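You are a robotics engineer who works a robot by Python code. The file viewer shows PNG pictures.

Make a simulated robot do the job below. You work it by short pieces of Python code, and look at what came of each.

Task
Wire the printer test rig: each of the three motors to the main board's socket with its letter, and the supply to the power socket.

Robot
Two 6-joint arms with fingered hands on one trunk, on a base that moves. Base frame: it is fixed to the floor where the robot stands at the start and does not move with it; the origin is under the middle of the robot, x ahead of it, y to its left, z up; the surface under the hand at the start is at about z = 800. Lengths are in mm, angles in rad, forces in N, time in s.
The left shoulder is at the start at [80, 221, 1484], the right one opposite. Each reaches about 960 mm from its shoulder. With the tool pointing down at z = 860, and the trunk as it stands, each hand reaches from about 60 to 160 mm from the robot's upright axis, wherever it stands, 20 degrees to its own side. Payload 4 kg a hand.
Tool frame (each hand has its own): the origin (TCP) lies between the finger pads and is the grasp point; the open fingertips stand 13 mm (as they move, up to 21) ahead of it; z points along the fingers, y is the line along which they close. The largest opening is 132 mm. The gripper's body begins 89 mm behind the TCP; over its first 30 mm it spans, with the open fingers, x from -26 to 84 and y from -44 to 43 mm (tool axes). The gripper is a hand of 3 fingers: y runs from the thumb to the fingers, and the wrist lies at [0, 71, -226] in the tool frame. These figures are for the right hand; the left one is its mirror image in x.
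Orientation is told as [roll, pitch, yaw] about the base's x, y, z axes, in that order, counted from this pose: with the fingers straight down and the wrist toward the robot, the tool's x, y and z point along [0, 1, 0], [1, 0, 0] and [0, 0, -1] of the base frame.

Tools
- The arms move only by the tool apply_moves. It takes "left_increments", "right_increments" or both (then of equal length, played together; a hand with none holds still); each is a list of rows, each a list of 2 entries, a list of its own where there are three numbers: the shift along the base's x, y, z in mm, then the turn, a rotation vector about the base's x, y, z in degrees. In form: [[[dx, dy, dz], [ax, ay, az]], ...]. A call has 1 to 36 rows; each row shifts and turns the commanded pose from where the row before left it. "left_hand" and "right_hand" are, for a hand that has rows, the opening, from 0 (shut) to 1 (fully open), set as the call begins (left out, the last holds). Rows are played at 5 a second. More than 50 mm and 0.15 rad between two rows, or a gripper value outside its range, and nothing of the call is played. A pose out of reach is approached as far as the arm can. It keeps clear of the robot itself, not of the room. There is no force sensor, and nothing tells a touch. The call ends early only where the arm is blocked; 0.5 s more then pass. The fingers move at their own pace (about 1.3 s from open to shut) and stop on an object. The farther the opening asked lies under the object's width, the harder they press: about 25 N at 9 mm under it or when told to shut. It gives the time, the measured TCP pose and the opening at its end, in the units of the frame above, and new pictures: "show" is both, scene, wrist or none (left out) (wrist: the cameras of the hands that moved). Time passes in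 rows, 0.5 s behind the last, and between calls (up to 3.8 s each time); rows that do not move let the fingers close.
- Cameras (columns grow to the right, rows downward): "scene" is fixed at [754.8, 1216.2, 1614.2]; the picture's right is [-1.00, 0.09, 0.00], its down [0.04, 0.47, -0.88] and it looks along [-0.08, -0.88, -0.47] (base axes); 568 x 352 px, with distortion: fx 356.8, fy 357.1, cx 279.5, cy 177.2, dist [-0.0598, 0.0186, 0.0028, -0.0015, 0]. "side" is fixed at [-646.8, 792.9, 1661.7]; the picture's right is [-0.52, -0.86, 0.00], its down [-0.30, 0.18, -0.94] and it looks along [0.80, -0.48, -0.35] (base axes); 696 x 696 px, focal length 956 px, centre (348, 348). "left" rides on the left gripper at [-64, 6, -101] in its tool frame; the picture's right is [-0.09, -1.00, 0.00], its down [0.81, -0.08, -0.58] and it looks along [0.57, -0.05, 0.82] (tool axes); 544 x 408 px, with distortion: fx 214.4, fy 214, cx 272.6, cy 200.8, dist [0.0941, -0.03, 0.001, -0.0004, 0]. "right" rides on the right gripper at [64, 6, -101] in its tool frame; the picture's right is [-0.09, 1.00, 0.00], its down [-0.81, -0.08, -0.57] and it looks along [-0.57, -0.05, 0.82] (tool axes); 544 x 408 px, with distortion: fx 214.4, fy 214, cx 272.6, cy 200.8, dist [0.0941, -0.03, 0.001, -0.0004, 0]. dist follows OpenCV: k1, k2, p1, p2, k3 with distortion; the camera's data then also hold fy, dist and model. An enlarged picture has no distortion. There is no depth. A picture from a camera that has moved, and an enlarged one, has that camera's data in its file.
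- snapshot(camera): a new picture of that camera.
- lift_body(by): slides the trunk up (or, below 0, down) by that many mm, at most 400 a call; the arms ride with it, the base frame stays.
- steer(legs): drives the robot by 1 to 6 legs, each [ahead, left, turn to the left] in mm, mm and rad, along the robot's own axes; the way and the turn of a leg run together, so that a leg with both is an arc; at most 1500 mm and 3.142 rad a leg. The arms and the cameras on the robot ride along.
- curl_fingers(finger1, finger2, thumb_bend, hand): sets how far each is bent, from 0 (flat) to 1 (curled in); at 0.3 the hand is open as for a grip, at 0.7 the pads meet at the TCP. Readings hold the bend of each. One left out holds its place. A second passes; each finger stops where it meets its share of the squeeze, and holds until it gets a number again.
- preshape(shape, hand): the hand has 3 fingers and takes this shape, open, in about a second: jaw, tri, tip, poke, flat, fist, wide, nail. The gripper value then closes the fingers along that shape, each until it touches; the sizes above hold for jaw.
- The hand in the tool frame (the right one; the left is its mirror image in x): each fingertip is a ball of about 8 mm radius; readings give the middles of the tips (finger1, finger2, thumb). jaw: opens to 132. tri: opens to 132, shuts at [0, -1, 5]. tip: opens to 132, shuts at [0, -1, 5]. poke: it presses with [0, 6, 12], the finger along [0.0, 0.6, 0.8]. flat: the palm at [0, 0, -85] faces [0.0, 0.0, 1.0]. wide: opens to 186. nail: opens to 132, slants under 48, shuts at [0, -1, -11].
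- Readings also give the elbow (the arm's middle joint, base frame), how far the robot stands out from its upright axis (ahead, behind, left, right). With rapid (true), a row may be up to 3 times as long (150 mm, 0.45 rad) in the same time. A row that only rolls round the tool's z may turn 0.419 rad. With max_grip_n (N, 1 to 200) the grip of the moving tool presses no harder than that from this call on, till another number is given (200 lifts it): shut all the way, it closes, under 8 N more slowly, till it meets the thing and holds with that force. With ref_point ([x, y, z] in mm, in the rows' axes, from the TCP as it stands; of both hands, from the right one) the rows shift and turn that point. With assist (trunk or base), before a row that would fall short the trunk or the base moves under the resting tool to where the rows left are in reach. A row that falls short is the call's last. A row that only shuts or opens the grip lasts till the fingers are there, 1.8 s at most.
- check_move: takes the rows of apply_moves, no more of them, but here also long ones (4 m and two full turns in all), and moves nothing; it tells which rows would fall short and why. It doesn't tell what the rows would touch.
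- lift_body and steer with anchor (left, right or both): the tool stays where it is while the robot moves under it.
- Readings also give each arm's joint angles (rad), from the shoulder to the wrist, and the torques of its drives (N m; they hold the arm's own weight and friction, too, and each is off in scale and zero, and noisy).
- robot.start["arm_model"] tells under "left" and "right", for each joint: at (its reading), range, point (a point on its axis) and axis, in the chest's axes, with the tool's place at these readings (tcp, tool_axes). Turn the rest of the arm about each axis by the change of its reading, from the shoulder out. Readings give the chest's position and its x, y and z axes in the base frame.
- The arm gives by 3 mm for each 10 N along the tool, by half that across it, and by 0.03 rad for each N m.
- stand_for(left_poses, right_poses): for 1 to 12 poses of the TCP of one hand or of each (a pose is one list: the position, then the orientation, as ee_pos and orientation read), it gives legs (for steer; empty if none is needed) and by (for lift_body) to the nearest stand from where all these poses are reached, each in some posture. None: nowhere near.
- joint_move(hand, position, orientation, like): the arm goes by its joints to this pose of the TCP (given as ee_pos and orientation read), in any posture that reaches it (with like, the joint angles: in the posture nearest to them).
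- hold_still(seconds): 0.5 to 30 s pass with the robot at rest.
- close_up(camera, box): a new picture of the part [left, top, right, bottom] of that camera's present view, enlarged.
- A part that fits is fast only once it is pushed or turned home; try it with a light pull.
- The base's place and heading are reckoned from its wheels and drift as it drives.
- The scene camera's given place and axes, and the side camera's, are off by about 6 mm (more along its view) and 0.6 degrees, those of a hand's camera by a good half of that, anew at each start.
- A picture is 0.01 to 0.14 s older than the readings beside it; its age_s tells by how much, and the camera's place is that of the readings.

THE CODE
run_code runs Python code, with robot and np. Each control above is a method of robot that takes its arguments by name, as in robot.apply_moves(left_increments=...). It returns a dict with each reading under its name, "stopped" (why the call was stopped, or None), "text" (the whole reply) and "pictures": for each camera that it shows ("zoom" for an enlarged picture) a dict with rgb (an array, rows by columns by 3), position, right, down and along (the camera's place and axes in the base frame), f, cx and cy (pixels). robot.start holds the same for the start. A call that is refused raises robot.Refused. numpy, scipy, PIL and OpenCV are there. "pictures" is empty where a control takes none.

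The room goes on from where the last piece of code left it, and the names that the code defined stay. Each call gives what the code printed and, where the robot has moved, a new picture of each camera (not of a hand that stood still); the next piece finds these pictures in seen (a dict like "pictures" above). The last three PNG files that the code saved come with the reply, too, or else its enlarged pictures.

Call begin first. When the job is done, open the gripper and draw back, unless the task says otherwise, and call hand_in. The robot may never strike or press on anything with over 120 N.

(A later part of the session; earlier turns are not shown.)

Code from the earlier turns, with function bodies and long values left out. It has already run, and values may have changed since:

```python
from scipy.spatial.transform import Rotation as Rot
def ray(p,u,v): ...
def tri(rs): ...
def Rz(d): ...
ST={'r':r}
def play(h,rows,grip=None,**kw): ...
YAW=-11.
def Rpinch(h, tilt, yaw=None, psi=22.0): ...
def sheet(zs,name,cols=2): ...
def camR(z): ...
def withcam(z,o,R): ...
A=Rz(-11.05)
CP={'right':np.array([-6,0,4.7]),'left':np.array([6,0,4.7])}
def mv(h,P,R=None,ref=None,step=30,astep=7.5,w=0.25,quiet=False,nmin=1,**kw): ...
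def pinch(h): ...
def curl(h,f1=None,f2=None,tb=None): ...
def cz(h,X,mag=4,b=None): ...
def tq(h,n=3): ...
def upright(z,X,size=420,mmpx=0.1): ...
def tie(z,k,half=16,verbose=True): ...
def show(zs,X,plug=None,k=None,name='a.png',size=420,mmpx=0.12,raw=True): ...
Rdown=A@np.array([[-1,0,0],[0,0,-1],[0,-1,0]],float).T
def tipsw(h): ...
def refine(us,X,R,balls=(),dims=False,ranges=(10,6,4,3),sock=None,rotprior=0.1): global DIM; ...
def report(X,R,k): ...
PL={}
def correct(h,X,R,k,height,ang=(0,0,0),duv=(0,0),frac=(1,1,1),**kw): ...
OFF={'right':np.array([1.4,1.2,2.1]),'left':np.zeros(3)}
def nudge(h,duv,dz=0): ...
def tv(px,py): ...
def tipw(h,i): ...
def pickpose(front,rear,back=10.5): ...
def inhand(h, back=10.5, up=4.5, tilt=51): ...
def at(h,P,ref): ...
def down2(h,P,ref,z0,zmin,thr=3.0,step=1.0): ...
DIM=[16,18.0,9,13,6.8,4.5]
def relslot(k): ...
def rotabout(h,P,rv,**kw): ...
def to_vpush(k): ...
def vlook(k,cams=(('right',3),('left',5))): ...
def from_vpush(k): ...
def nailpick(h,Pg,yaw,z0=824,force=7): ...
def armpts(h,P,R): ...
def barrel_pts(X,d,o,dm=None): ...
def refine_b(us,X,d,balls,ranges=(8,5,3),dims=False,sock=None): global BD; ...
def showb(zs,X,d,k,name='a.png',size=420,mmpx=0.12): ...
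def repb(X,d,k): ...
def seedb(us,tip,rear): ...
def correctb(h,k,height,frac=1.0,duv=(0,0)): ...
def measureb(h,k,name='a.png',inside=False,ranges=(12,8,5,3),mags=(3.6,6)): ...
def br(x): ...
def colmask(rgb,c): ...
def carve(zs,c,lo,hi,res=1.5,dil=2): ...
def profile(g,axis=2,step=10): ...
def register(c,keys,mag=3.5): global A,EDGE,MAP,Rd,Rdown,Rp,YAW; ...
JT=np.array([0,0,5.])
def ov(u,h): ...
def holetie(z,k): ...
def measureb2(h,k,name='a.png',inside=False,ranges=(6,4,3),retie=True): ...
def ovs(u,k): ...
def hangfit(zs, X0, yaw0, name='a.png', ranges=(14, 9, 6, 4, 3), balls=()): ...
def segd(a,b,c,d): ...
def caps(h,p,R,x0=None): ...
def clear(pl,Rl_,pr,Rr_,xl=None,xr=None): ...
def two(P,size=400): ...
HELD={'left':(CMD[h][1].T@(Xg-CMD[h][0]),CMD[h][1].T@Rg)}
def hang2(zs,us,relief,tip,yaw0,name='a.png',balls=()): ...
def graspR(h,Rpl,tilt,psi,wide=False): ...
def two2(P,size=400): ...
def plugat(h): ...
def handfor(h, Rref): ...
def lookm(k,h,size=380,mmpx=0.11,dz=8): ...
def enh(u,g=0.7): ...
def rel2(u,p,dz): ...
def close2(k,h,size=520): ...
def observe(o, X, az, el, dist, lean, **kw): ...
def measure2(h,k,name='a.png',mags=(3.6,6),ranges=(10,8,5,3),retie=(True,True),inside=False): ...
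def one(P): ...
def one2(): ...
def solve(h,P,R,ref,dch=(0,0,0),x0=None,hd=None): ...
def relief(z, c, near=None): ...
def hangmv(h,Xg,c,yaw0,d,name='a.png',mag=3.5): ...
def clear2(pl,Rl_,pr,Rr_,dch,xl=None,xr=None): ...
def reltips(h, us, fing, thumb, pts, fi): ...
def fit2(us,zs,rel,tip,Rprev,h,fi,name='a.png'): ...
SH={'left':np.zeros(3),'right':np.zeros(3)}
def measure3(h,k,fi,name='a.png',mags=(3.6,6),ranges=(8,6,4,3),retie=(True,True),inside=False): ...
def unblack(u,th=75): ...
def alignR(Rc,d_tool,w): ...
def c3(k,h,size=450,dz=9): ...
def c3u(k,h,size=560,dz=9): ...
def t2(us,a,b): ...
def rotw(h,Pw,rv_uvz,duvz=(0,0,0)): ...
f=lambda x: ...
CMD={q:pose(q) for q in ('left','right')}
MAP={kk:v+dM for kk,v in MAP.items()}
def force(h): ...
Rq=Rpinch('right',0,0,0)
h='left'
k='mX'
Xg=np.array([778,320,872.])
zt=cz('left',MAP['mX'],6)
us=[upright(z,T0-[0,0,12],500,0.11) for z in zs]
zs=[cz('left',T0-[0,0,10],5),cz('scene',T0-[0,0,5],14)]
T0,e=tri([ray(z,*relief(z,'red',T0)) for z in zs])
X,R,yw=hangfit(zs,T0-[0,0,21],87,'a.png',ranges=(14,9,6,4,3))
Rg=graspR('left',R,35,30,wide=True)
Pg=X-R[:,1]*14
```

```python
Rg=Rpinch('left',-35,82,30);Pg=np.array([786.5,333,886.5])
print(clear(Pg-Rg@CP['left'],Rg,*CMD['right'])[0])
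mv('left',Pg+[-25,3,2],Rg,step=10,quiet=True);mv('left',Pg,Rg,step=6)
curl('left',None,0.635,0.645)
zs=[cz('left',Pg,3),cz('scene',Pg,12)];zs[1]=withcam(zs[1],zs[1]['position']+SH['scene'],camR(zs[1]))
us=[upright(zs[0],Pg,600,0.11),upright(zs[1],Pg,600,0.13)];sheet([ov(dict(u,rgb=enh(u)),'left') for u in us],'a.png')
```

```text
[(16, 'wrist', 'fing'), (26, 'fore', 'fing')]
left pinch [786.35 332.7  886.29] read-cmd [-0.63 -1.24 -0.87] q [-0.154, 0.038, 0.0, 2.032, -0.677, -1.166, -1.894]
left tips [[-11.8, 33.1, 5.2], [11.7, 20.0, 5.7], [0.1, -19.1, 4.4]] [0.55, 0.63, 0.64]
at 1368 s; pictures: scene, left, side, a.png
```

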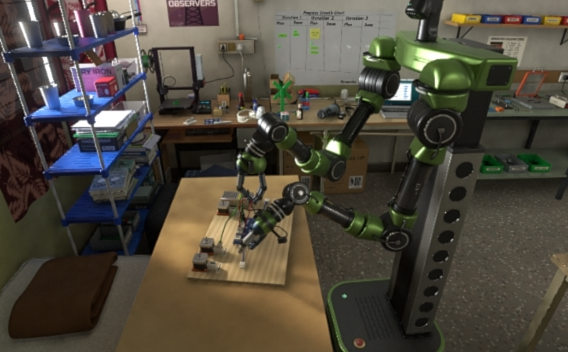

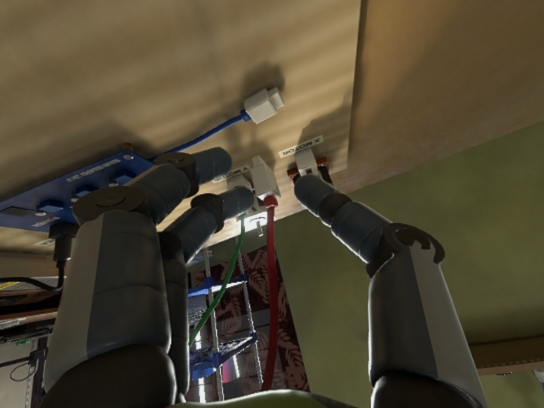

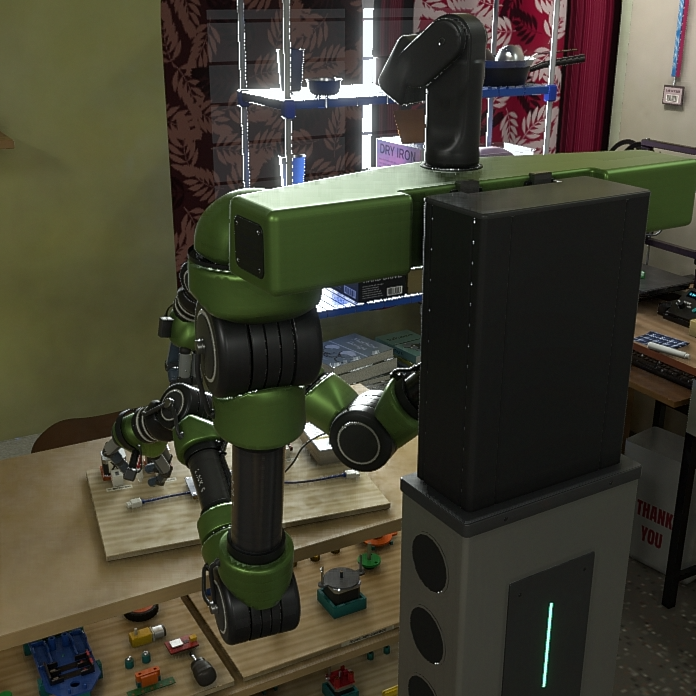

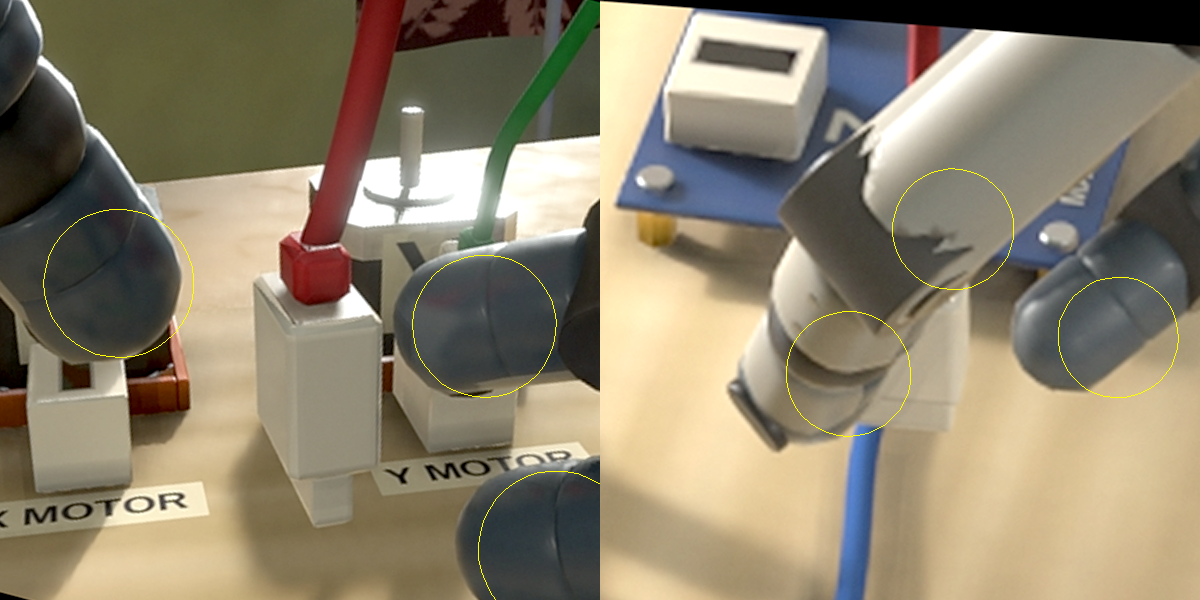

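```python
OFF['left']=np.array([6,1.0,0])
mv('left',pinch('left')+[-6.3,-2.6,0],step=3)
curl('left',None,0.665,0.673)
def lk(Pw,hh='left'):
    zs=[cz(hh,Pw-OFF[hh],3),cz('scene',Pw,12)];zs[1]=withcam(zs[1],zs[1]['position']+SH['scene'],camR(zs[1]));zs[0]=withcam(zs[0],zs[0]['position']+SH[hh],camR(zs[0]))
    us=[upright(zs[0],Pw,600,0.1),upright(zs[1],Pw,600,0.12)];sheet([ov(dict(u,rgb=enh(u)),hh) for u in us],'a.png');return zs,us
SH['left']=np.array([6,-0.8,0]);zs,us=lk(pinch('left')+OFF['left'])
```

```text
left pinch [780.15 329.74 886.58] read-cmd [ 0.43 -1.43  1.15] q [-0.164, 0.024, 0.0, 2.049, -0.684, -1.173, -1.887]
left tips [[-11.8, 33.1, 5.2], [12.1, 14.8, 5.4], [0.2, -14.1, 4.6]] [0.55, 0.66, 0.67]
at 1370 s; pictures: scene, left, side, a.png
```

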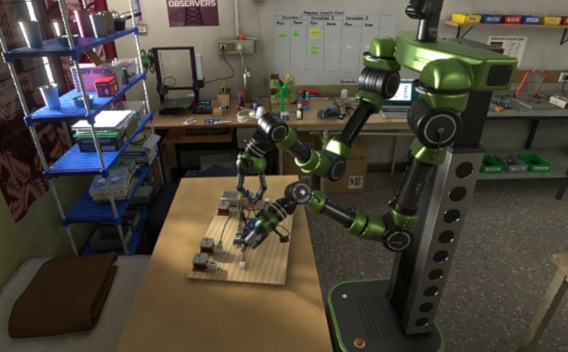

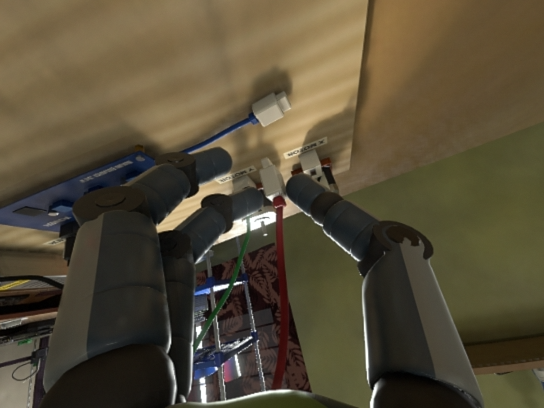

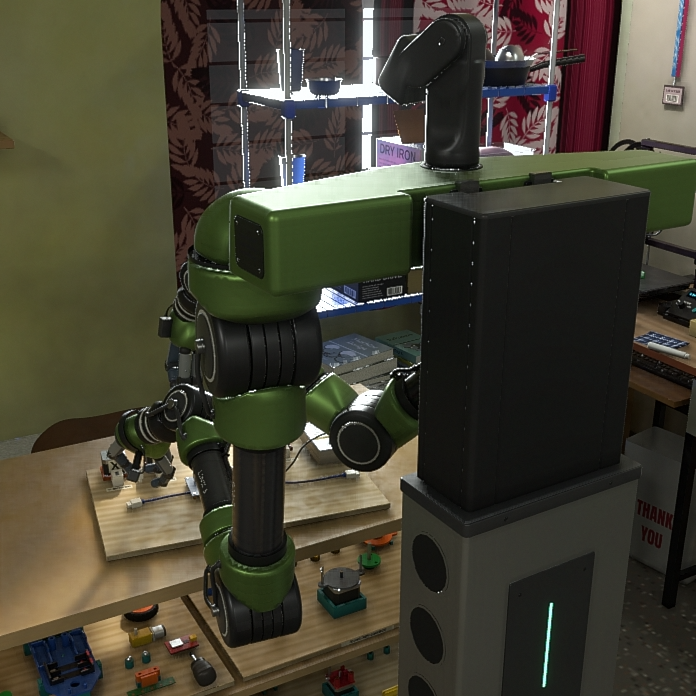

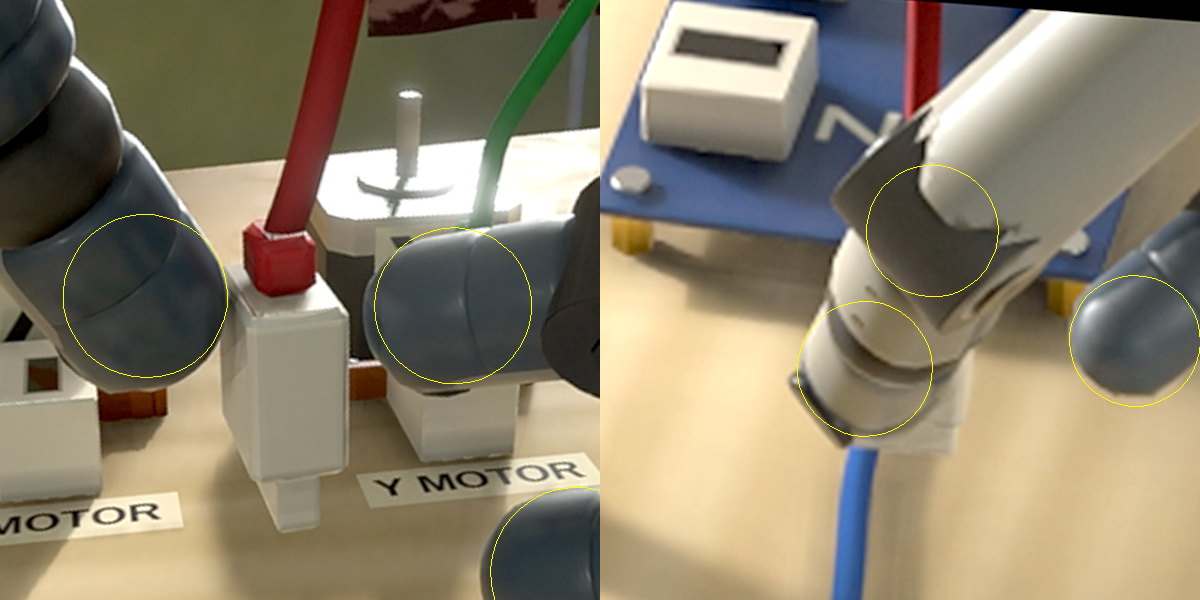

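```python
mv('left',pinch('left')+[0,0.5,-2],step=3)
curl('left',None,0.68,0.686);curl('left',None,0.738,0.74)
zs,us=lk(pinch('left')+OFF['left'])
```

```text
left pinch [780.09 329.93 884.82] read-cmd [-0.28 -1.27  0.96] q [-0.162, 0.021, 0.0, 2.047, -0.684, -1.169, -1.885]
left tips [[-11.8, 33.1, 5.2], [12.7, 12.6, 5.5], [0.0, -13.1, 4.2]] [0.55, 0.68, 0.68]
left tips [[-11.8, 33.1, 5.2], [12.0, 11.9, 3.9], [0.1, -6.3, 2.9]] [0.55, 0.68, 0.7]
at 1372 s; pictures: scene, left, side, a.png
```

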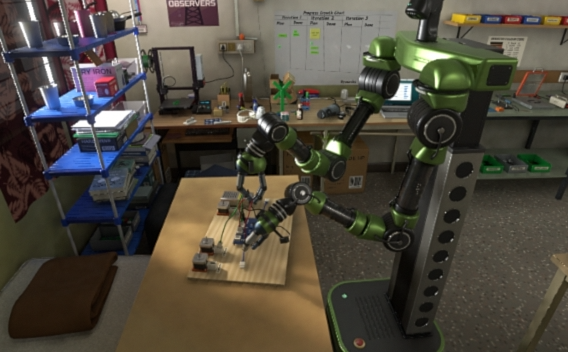

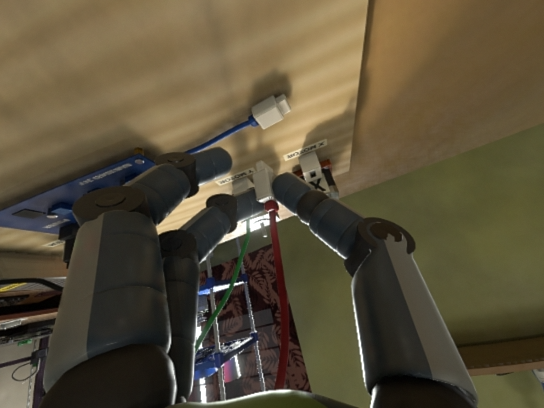

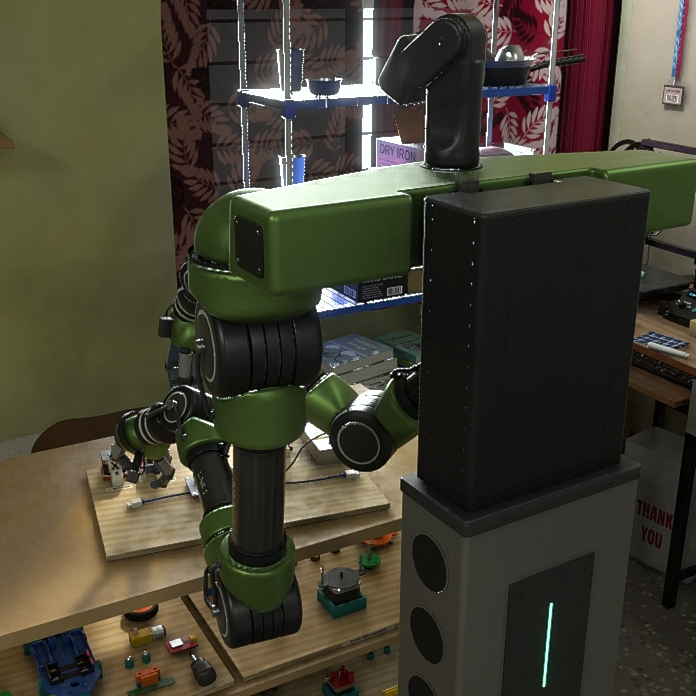

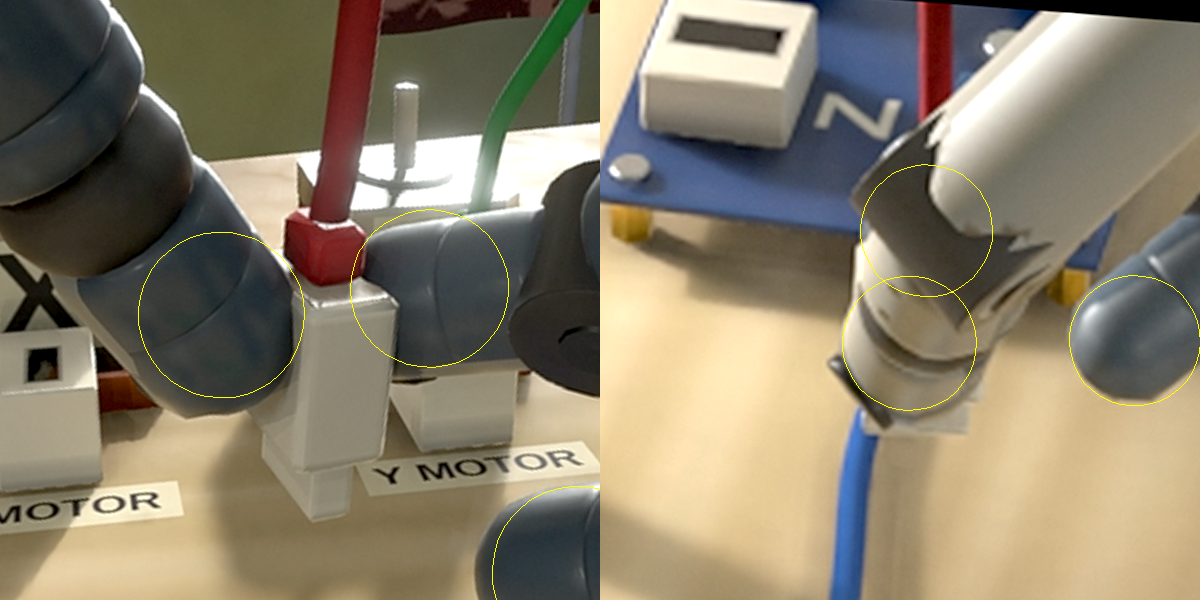

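```python
T0,e=tri([ray(us[0],324,248),ray(us[1],935-600,215)]);B,e2=tri([ray(us[0],307,488),ray(us[1],915-600,423)]);print(T0,e,B,e2)
ax=np.array([0.0,0.06,-1]);ax/=np.linalg.norm(ax)
Rp0=Rot.from_rotvec(np.cross([0,0,-1.],ax)).as_matrix()@Rz(92-YAW-90)@Rdown
T=tipsw('left')
X,R=refine([upright(z,B+[0,0,10],500,0.11) for z in zs],B-ax*DIM[4],Rp0,[T[1]+OFF[h],T[2]+OFF[h],T[2]+OFF[h]+[0,10,8],T[2]+OFF[h]+[0,20,18],T[2]+OFF[h]+[-8,22,22]],ranges=(10,7,5,4,3),rotprior=0.1)
print(X,R,'tips in plug frame',R.T@(T[1]+OFF[h]-X),R.T@(T[2]+OFF[h]-X));show(zs,X+[0,0,8],(X,R),None,'a.png',450,0.1,raw=False)
p,Rc=CMD[h];HELD[h]=(Rc.T@(X-OFF[h]-p),Rc.T@R)
play('right',[[[0,0,0],[0,0,0]]],grip=0.3,max_grip_n=200);robot.hold_still(seconds=0.8)
mv('right',[735,240,1075],Rpinch('right',-10,0,0),ref=JT,step=12,quiet=True)
sheet([cz('right',np.array([780,290,950.]),1.1),cz('scene',np.array([790,290,920.]),4)],'b.png',2)
```

```text
[781.84 328.83 893.42] [2.19, 2.19] [784.09 330.61 864.63] [0.56, 0.56]
edges [102, 25] median res px 0.38 
[784.1  330.73 870.98] [[-1.    0.04  0.04]
 [-0.04  0.06 -1.  ]
 [-0.04 -1.   -0.06]] tips in plug frame [  0.85 -14.82  11.97] [ -1.48 -13.61  -9.64]
at 1376 s; pictures: scene, right, side, a.png, b.png
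```

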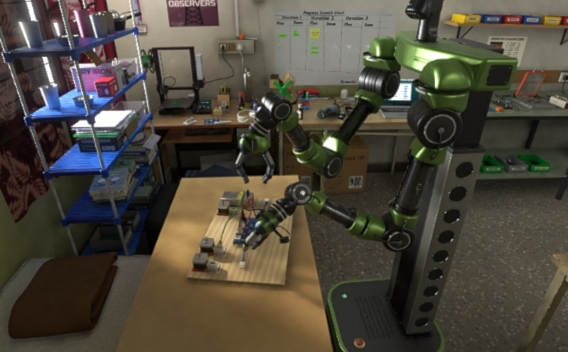

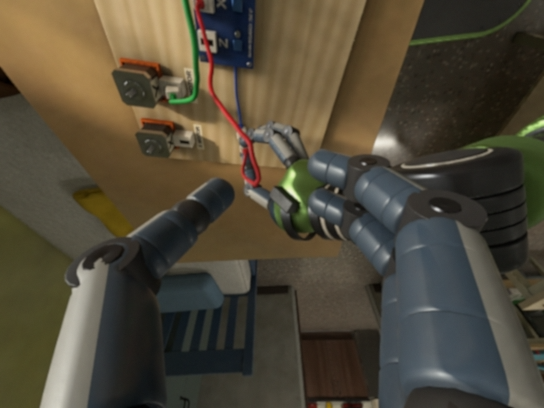

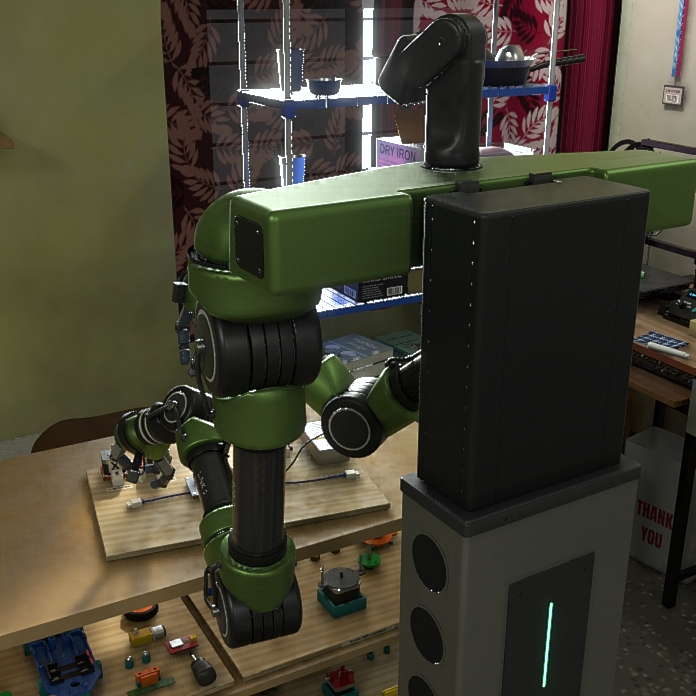

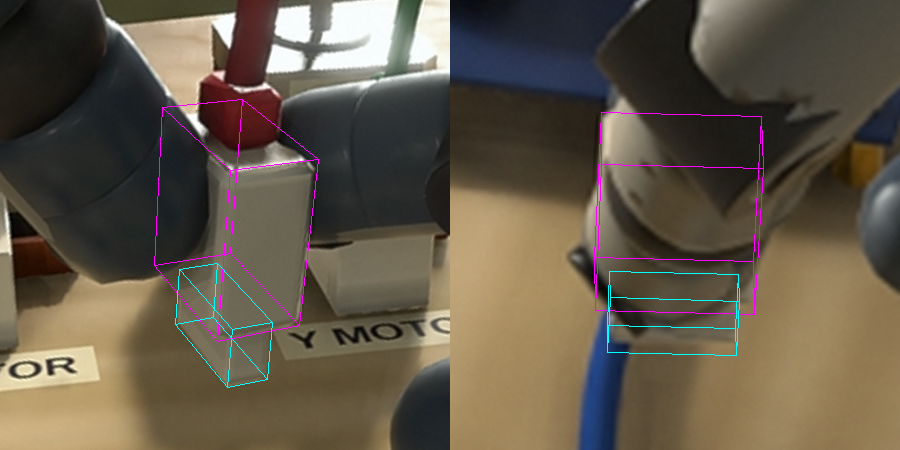

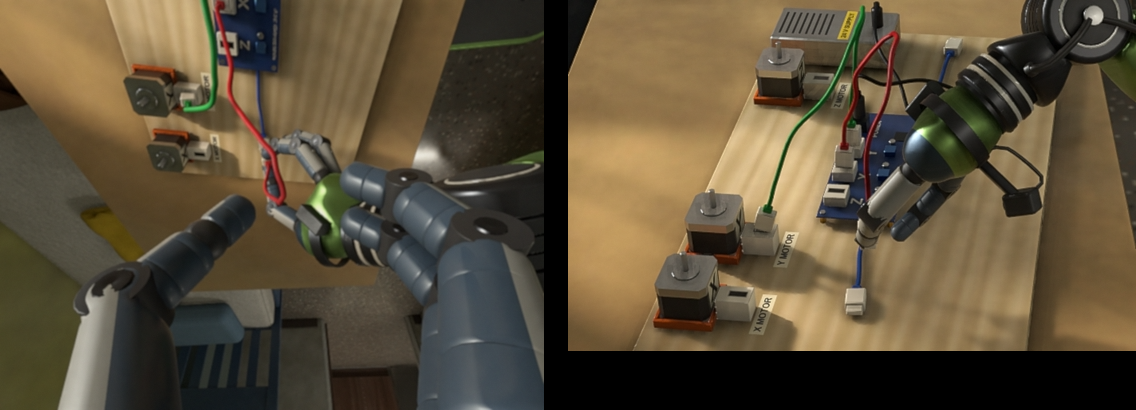

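```python
mv('right',[660,60,1060],Rpinch('right',-10,-5,0),ref=JT,step=25,quiet=True)
Ri=handfor(h,Rpinch('left',-35,79,30));hr=HELD[h][0]
print(solve('left',MAP[k]-OFF[h],Ri,hr),[A.T@(MAP[k]-Ri@hr+Ri@np.array(t)-MAP[k]) for t in ST['r']['left_fingertips']])
mv(h,MAP[k]+A@[-25,0,42]-OFF[h],Ri,ref=hr,step=8,astep=2,quiet=True)
mv(h,MAP[k]+A@[-1,0,22]-OFF[h],Ri,ref=hr,step=5);robot.hold_still(seconds=0.7)
def views(k,h,o='scene',retie=(True,True),mags=(3.6,14),half=18):
    zs=[]
    for c,mg,rt in zip((h,o),mags,retie):
        z=cz(c,MAP[k]+[0,0,8]-(SH[c] if c!='scene' else SH[c]),mg);z=withcam(z,z['position']+SH[c],camR(z))
        if rt:
            d=tie(z,k,half=half)['position']-z['position'];SH[c]=SH[c]+d;z=withcam(z,z['position']+d,camR(z))
        zs.append(z)
    PL['zs']=zs;return zs
zs=views(k,h);us=[upright(z,MAP[k]+[0,0,14],600,0.1) for z in zs];sheet([enh(u,0.8) for u in us],'a.png');print(SH)
```

```text
resync right [27.38 55.56  5.08] [ 0.31 -0.08  1.64]
[ 0.01  0.28  1.62 -0.31 -0.89 -2.17] [array([-27.16, -14.94,  -2.97]), array([ -0.85, -11.97,  14.82]), array([ 1.48,  9.64, 13.61])]
left pinch [885.09 337.55 868.38] read-cmd [-0.23 -0.32 -0.2 ] q [0.002, 0.278, 0.0, 1.693, -0.298, -0.956, -2.197]
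tie mX 0.97 [-2.1  -1.15 -1.33]
tie mX 0.98 [ 0.03 -0.02  0.03]
{'left': array([ 3.9 , -1.95, -1.33]), 'right': array([-0.97, -0.31, -0.72]), 'scene': array([ 3.99,  6.59, -6.86])}
at 1383 s; pictures: scene, right, left, side, a.png
```

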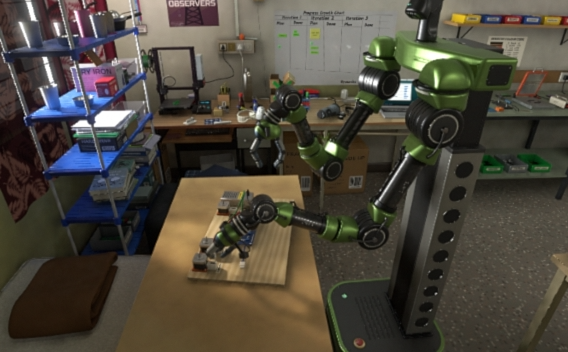

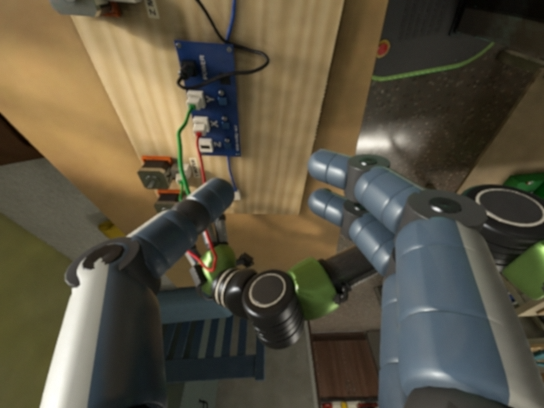

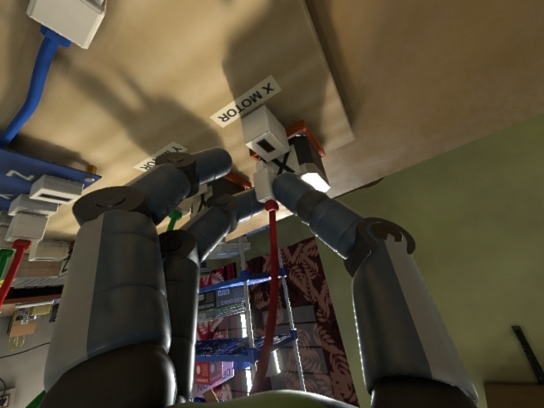

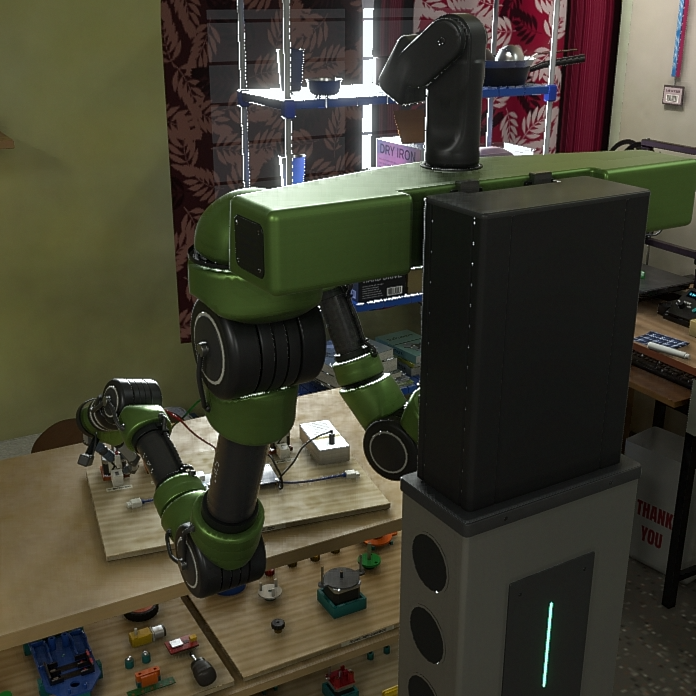

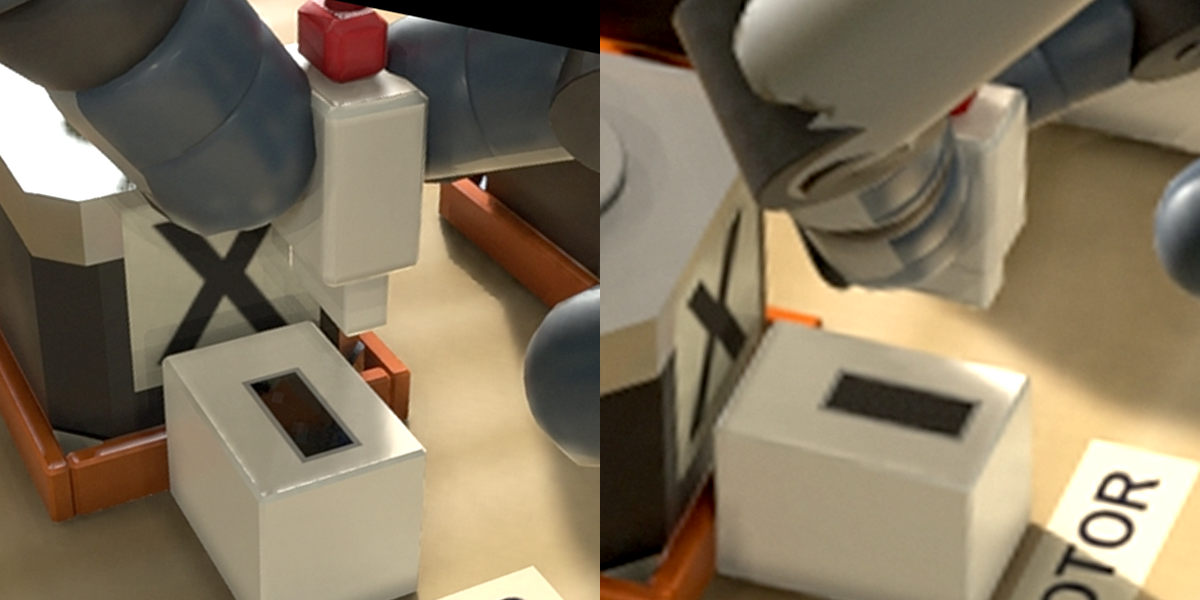

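```python
def hballs(h,fi=1):
    p,Rc=CMD[h];tp=ST['r'][h+'_fingertips'];o=[]
    for t,s in ((tp[fi],1),(tp[2],-1)):
        for d in (0,8,16,24,32):o.append(p+OFF[h]+Rc@(np.array(t)+d*np.array([0,s*0.75,-0.66])))
    return o
C1,e=tri([ray(us[0],347,336),ray(us[1],988-600,307)]);print(A.T@(C1-MAP[k]),e)
R=plugat(h)[1];X=C1+A@[6.5,-2.25,DIM[4]]
OFF[h]=X-plugat(h)[0];print('OFF',OFF[h])
def fitv(h,k,X,R,zs,fi=1,ranges=(8,6,4,3),rotprior=0.06,inside=False,name='a.png',size=560,mm=0.08):
    X,R=refine([upright(z,X,500,0.11) for z in zs],X,R,hballs(h,fi),ranges=ranges,rotprior=rotprior,sock=MAP[k][2] if inside else None);report(X,R,k);PL['X'],PL['R']=X,R
    PL['us']=show(zs,X+[0,0,-1],(X,R),k,size=size,mmpx=mm,raw=False,name=name);return X,R
X,R=fitv(h,k,X,R,zs,size=640)
```

```text
[-9.17 -0.59 15.01] [0.11, 0.11]
OFF [ 3.87 -1.38 -0.14]
edges [107, 89] median res px 0.36 
tip rel slot (u,v,z) [-2.77 -2.7  14.83] angles about u,v,z [-0.26 -0.65 -0.04]
at 1383 s; pictures: a.png
```

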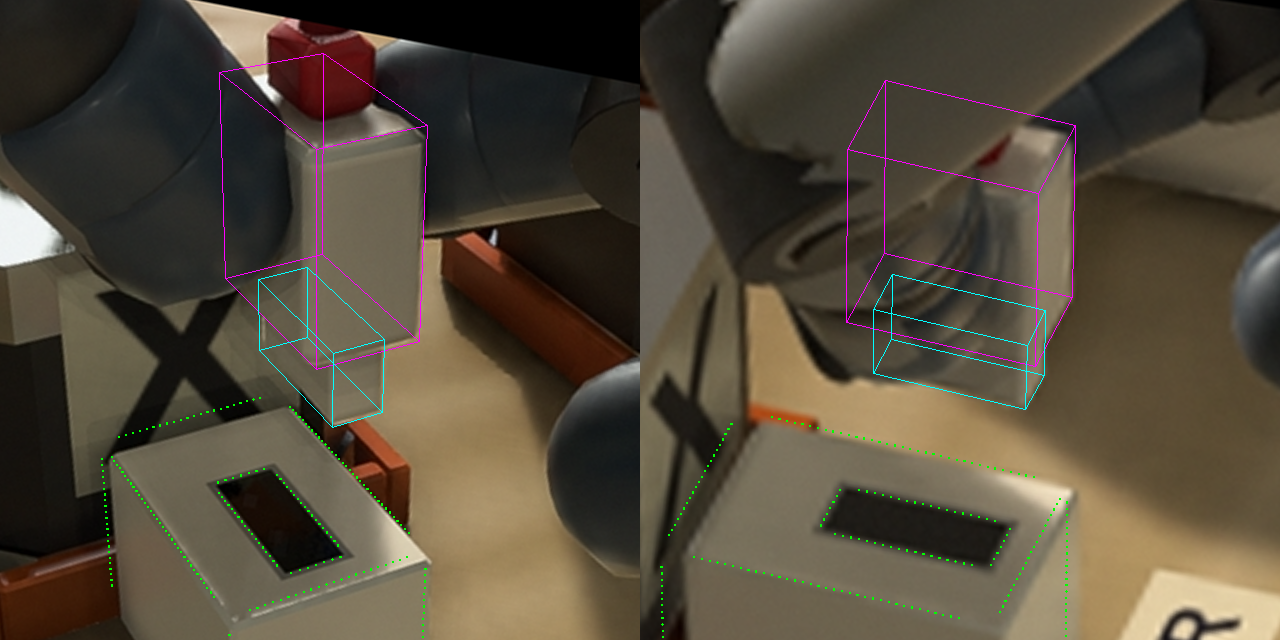

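```python
correct(h,X,R,k,5,frac=(0.5,0.5,0.5));robot.hold_still(seconds=0.7)
zs=views(k,h,retie=(True,False));X,R=fitv(h,k,PL['X'],PL['R'],zs,size=640)
sheet([enh(upright(z,MAP[k]+[0,0,4],560,0.06),0.9) for z in zs],'b.png')
```

```text
left pinch [888.44 339.59 858.53] read-cmd [ 0.08 -0.27 -0.25] q [0.005, 0.286, 0.0, 1.656, -0.298, -0.937, -2.196]
tie mX 0.9 [ 0.33 -0.53  0.87]
edges [95, 93] median res px 0.45 
tip rel slot (u,v,z) [ 0.64 -0.51  4.71] angles about u,v,z [-1.1  -0.65  0.31]
at 1385 s; pictures: scene, left, side, a.png, b.png
```

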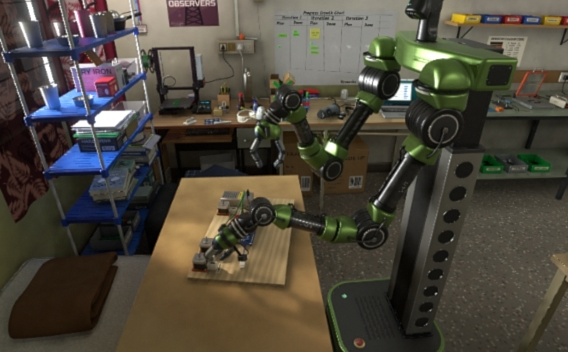

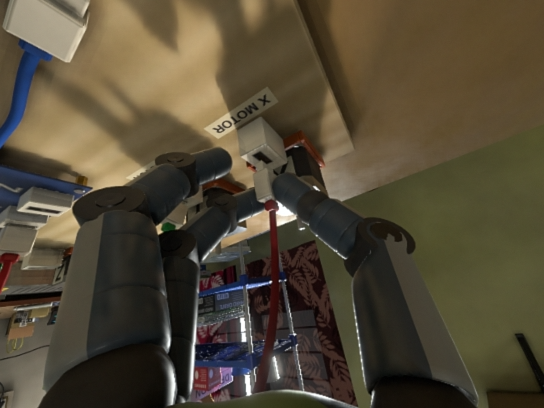

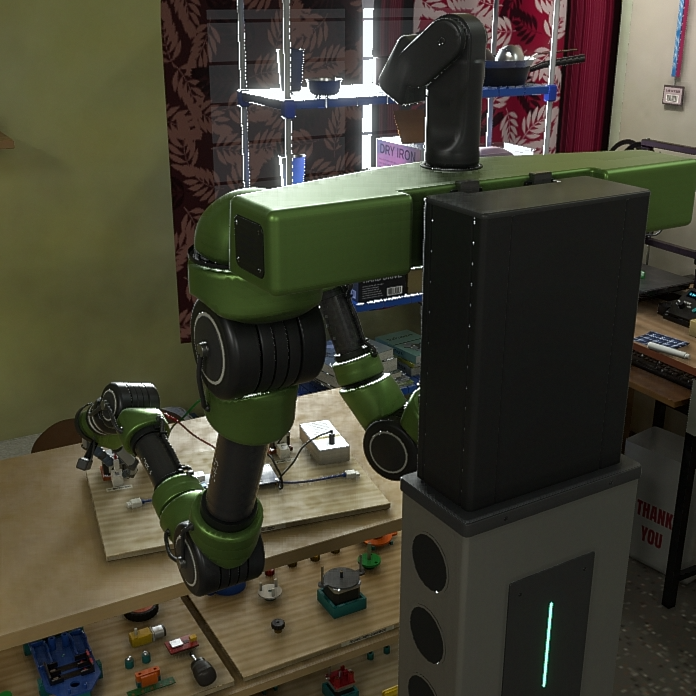

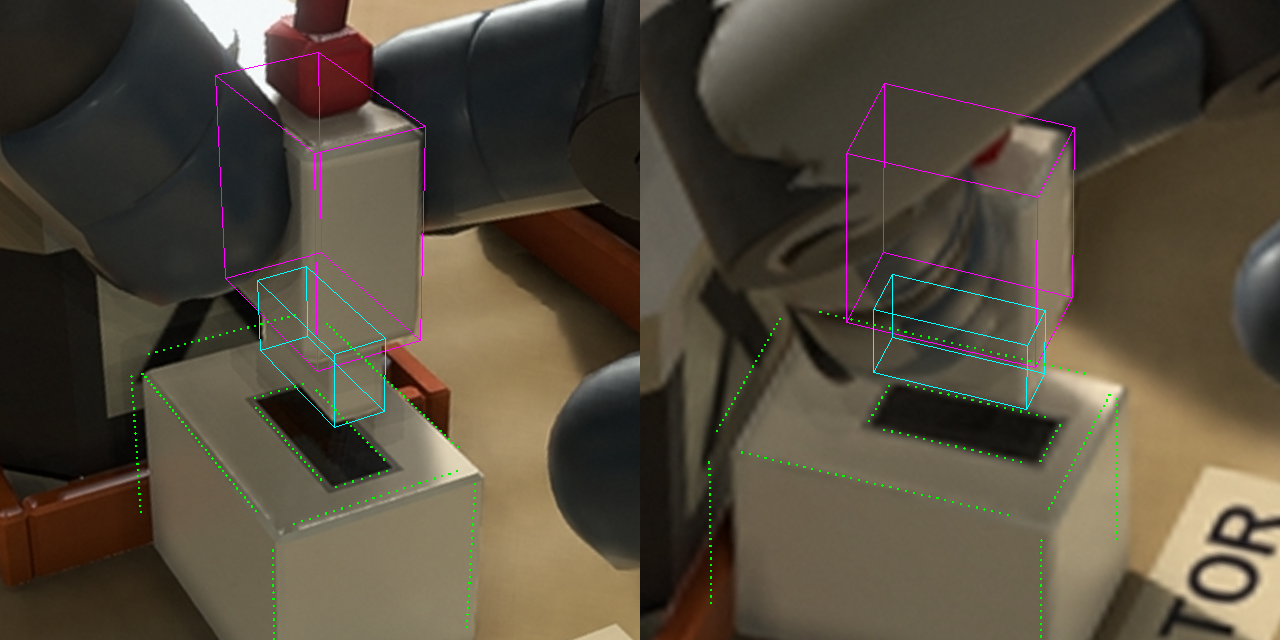

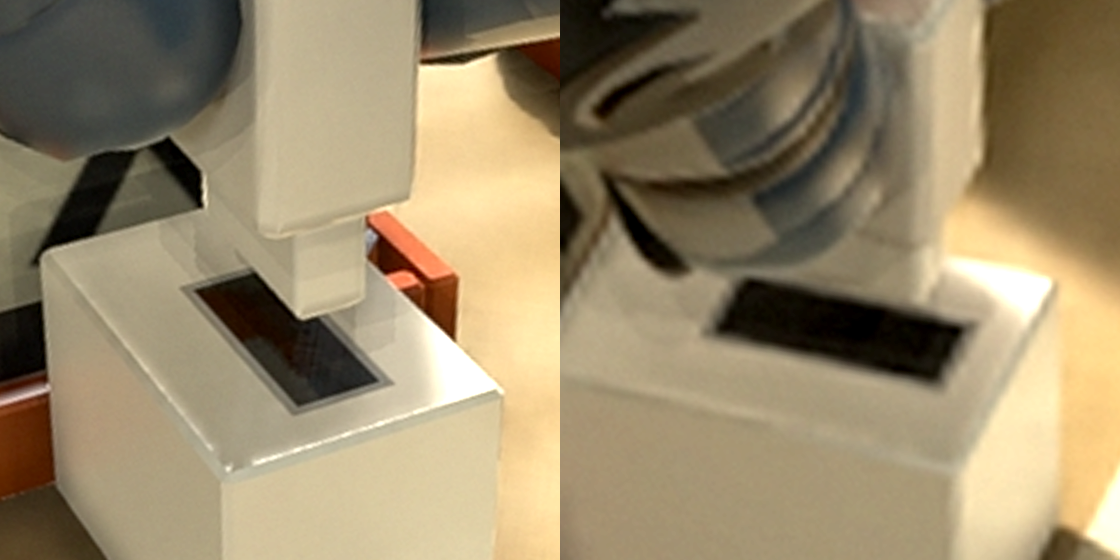

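```python
PL['t0']=tq(h,2)
def cs(k,h,size=560,o='scene',mm=(0.05,0.06),dz=3):
    out=[]
    for c,mg,m in zip((h,o),(6,16 if o=='scene' else 6),mm):
        z=cz(c,MAP[k]+[0,0,dz]-SH[c],mg);z=withcam(z,z['position']+SH[c],camR(z));out.append(enh(upright(z,MAP[k]+[0,0,dz],size,m),0.9))
    return out
nudge(h,(-0.6,0.35),-3.6);robot.hold_still(seconds=0.5);sheet(cs(k,h),'a.png')
```

```text
nudge (-0.6, 0.35) -3.6 read-cmd [-0.07  0.24 -0.95] F [-0.85 -0.9   0.79]
at 1387 s; pictures: scene, left, side, a.png
```

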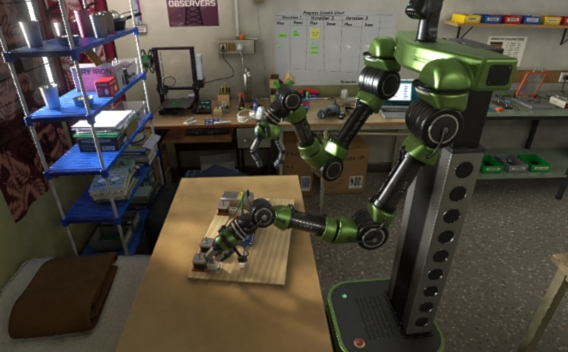

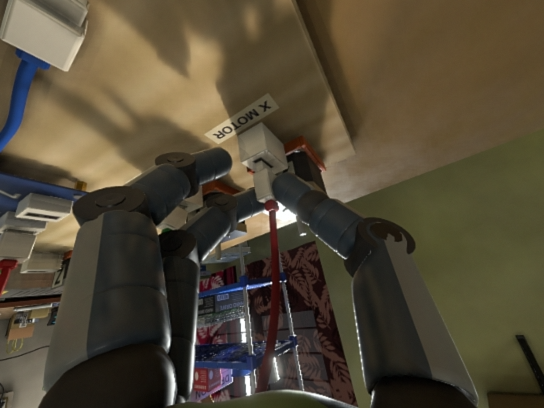

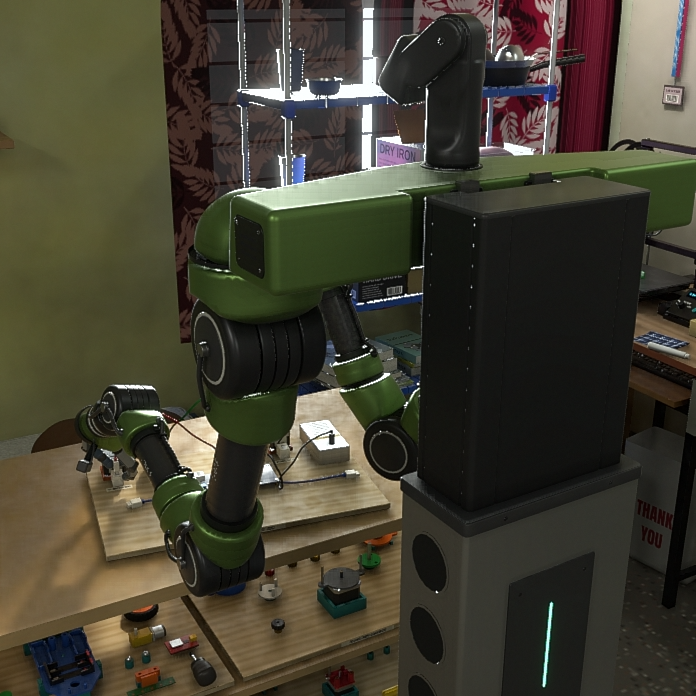

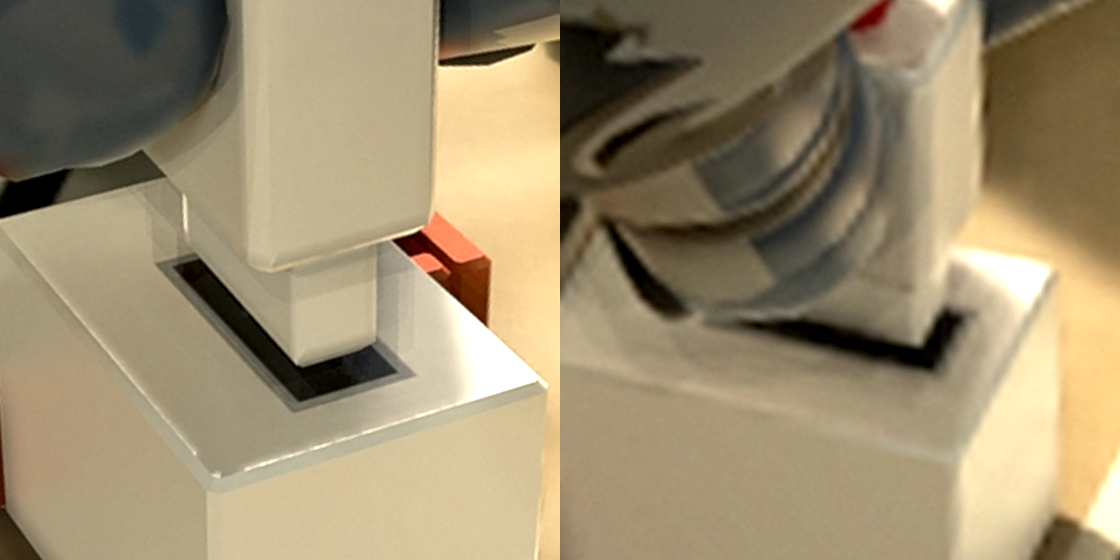

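```python
nudge(h,(0,-0.28),-1.0);nudge(h,(0,0),-1.2);out=cs(k,h,450)
nudge(h,(0,0),-1.2);nudge(h,(0,0),-1.2);out+=cs(k,h,450)
nudge(h,(-0.2,0),-1.2);nudge(h,(-0.2,0),-1.2);out+=cs(k,h,450);sheet(out,'a.png',2)
```

```text
nudge (0, -0.28) -1.0 read-cmd [ 1.81 -0.23 -1.15] F [-1.12 -0.24  1.61]
nudge (0, 0) -1.2 read-cmd [ 0.75 -1.05 -1.05] F [-1.04  0.53  3.81]
nudge (0, 0) -1.2 read-cmd [ 0.69 -0.76 -0.23] F [-0.33  0.05  4.42]
nudge (0, 0) -1.2 read-cmd [-0.09 -1.41  0.92] F [0.34 0.52 5.54]
nudge (-0.2, 0) -1.2 read-cmd [ 0.17 -1.2   1.75] F [ 0.68 -0.19  7.12]
nudge (-0.2, 0) -1.2 read-cmd [0.96 0.44 2.55] F [0.74 0.05 6.94]
at 1390 s; pictures: scene, left, side, a.png
```

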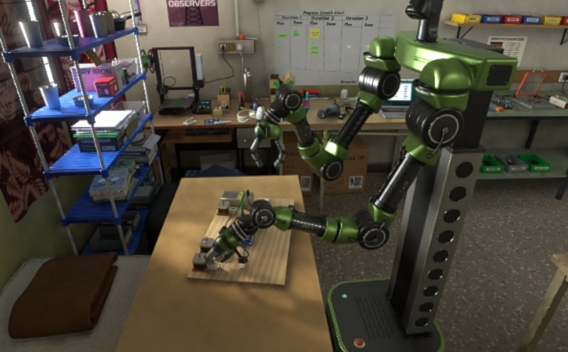

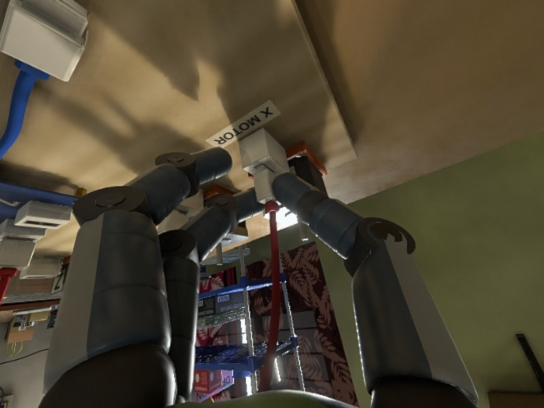

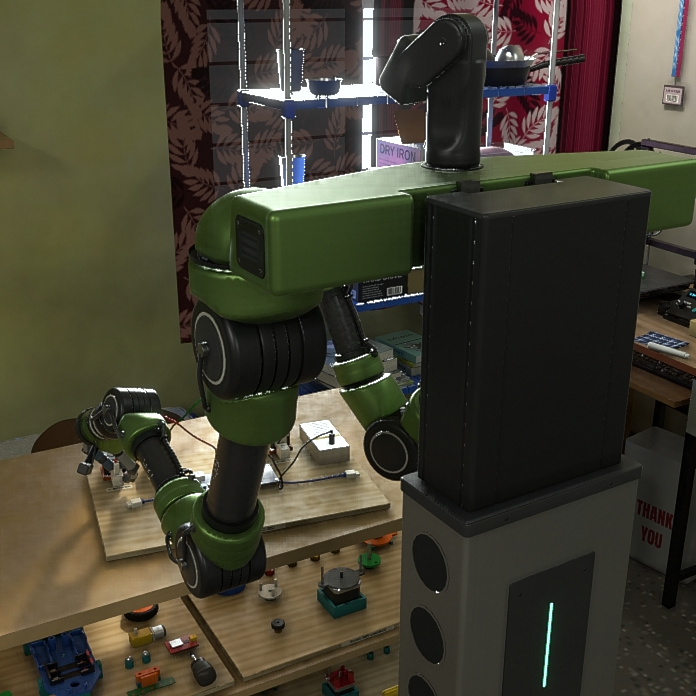

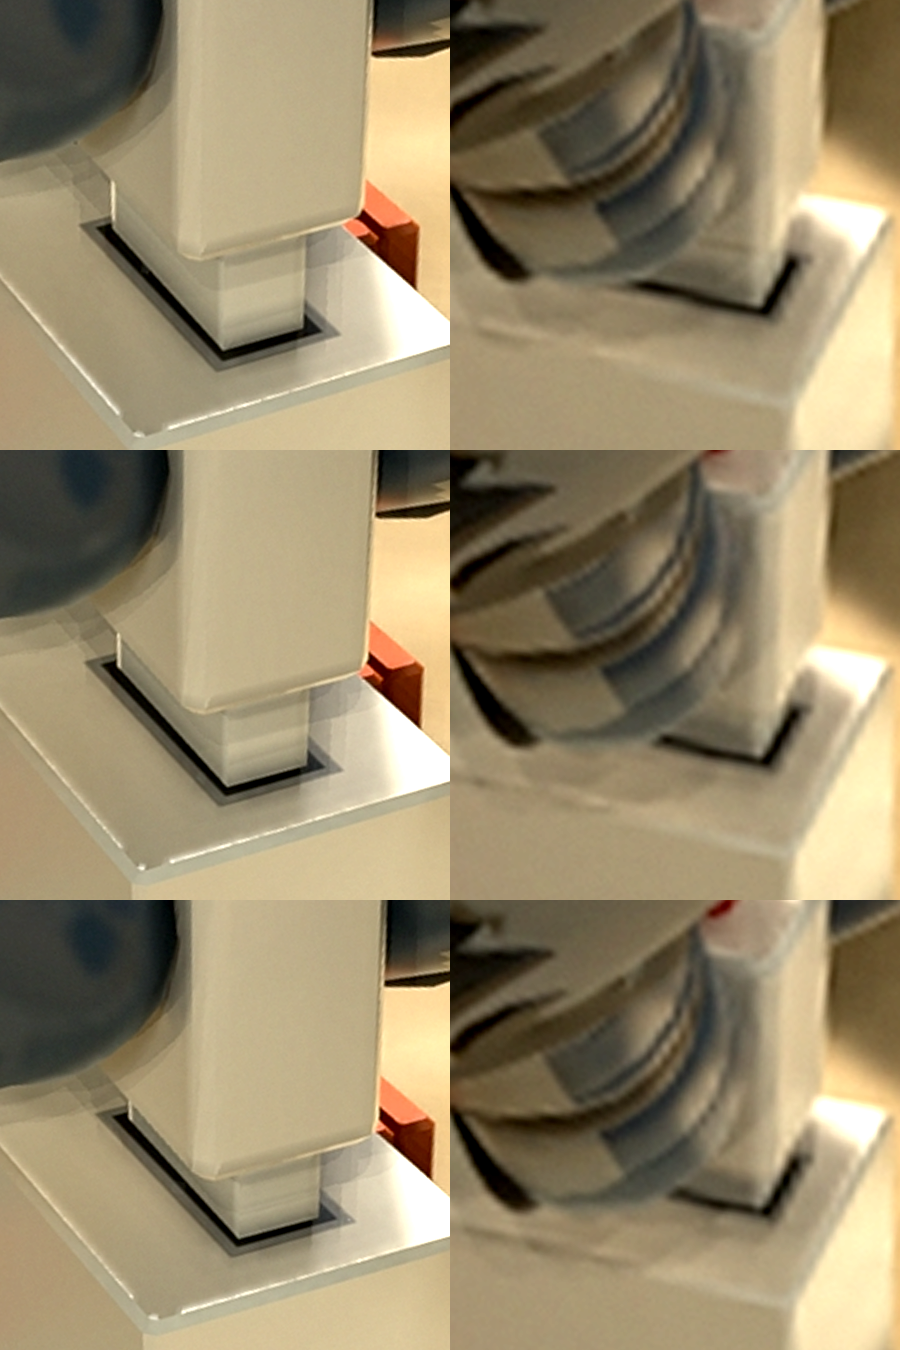

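```python
out=[]
for i in range(3):
    nudge(h,(-0.2,0),-1.3);nudge(h,(-0.2,0),-1.3);out+=cs(k,h,450,mm=(0.08,0.08),dz=8)
sheet(out,'a.png',2)
```

```text
nudge (-0.2, 0) -1.3 read-cmd [0.82 0.18 3.17] F [ 0.39 -0.29  8.63]
nudge (-0.2, 0) -1.3 read-cmd [1.73 0.22 4.07] F [0.48 0.22 9.97]
nudge (-0.2, 0) -1.3 read-cmd [1.93 0.22 5.17] F [ 0.91  0.3  10.22]
nudge (-0.2, 0) -1.3 read-cmd [1.26 0.45 2.07] F [2.16 0.8  7.45]
nudge (-0.2, 0) -1.3 read-cmd [1.44 0.55 3.27] F [1.88 0.16 8.53]
nudge (-0.2, 0) -1.3 read-cmd [1.49 0.31 4.28] F [ 2.24  0.9  11.6 ]
at 1393 s; pictures: scene, left, side, a.png
```

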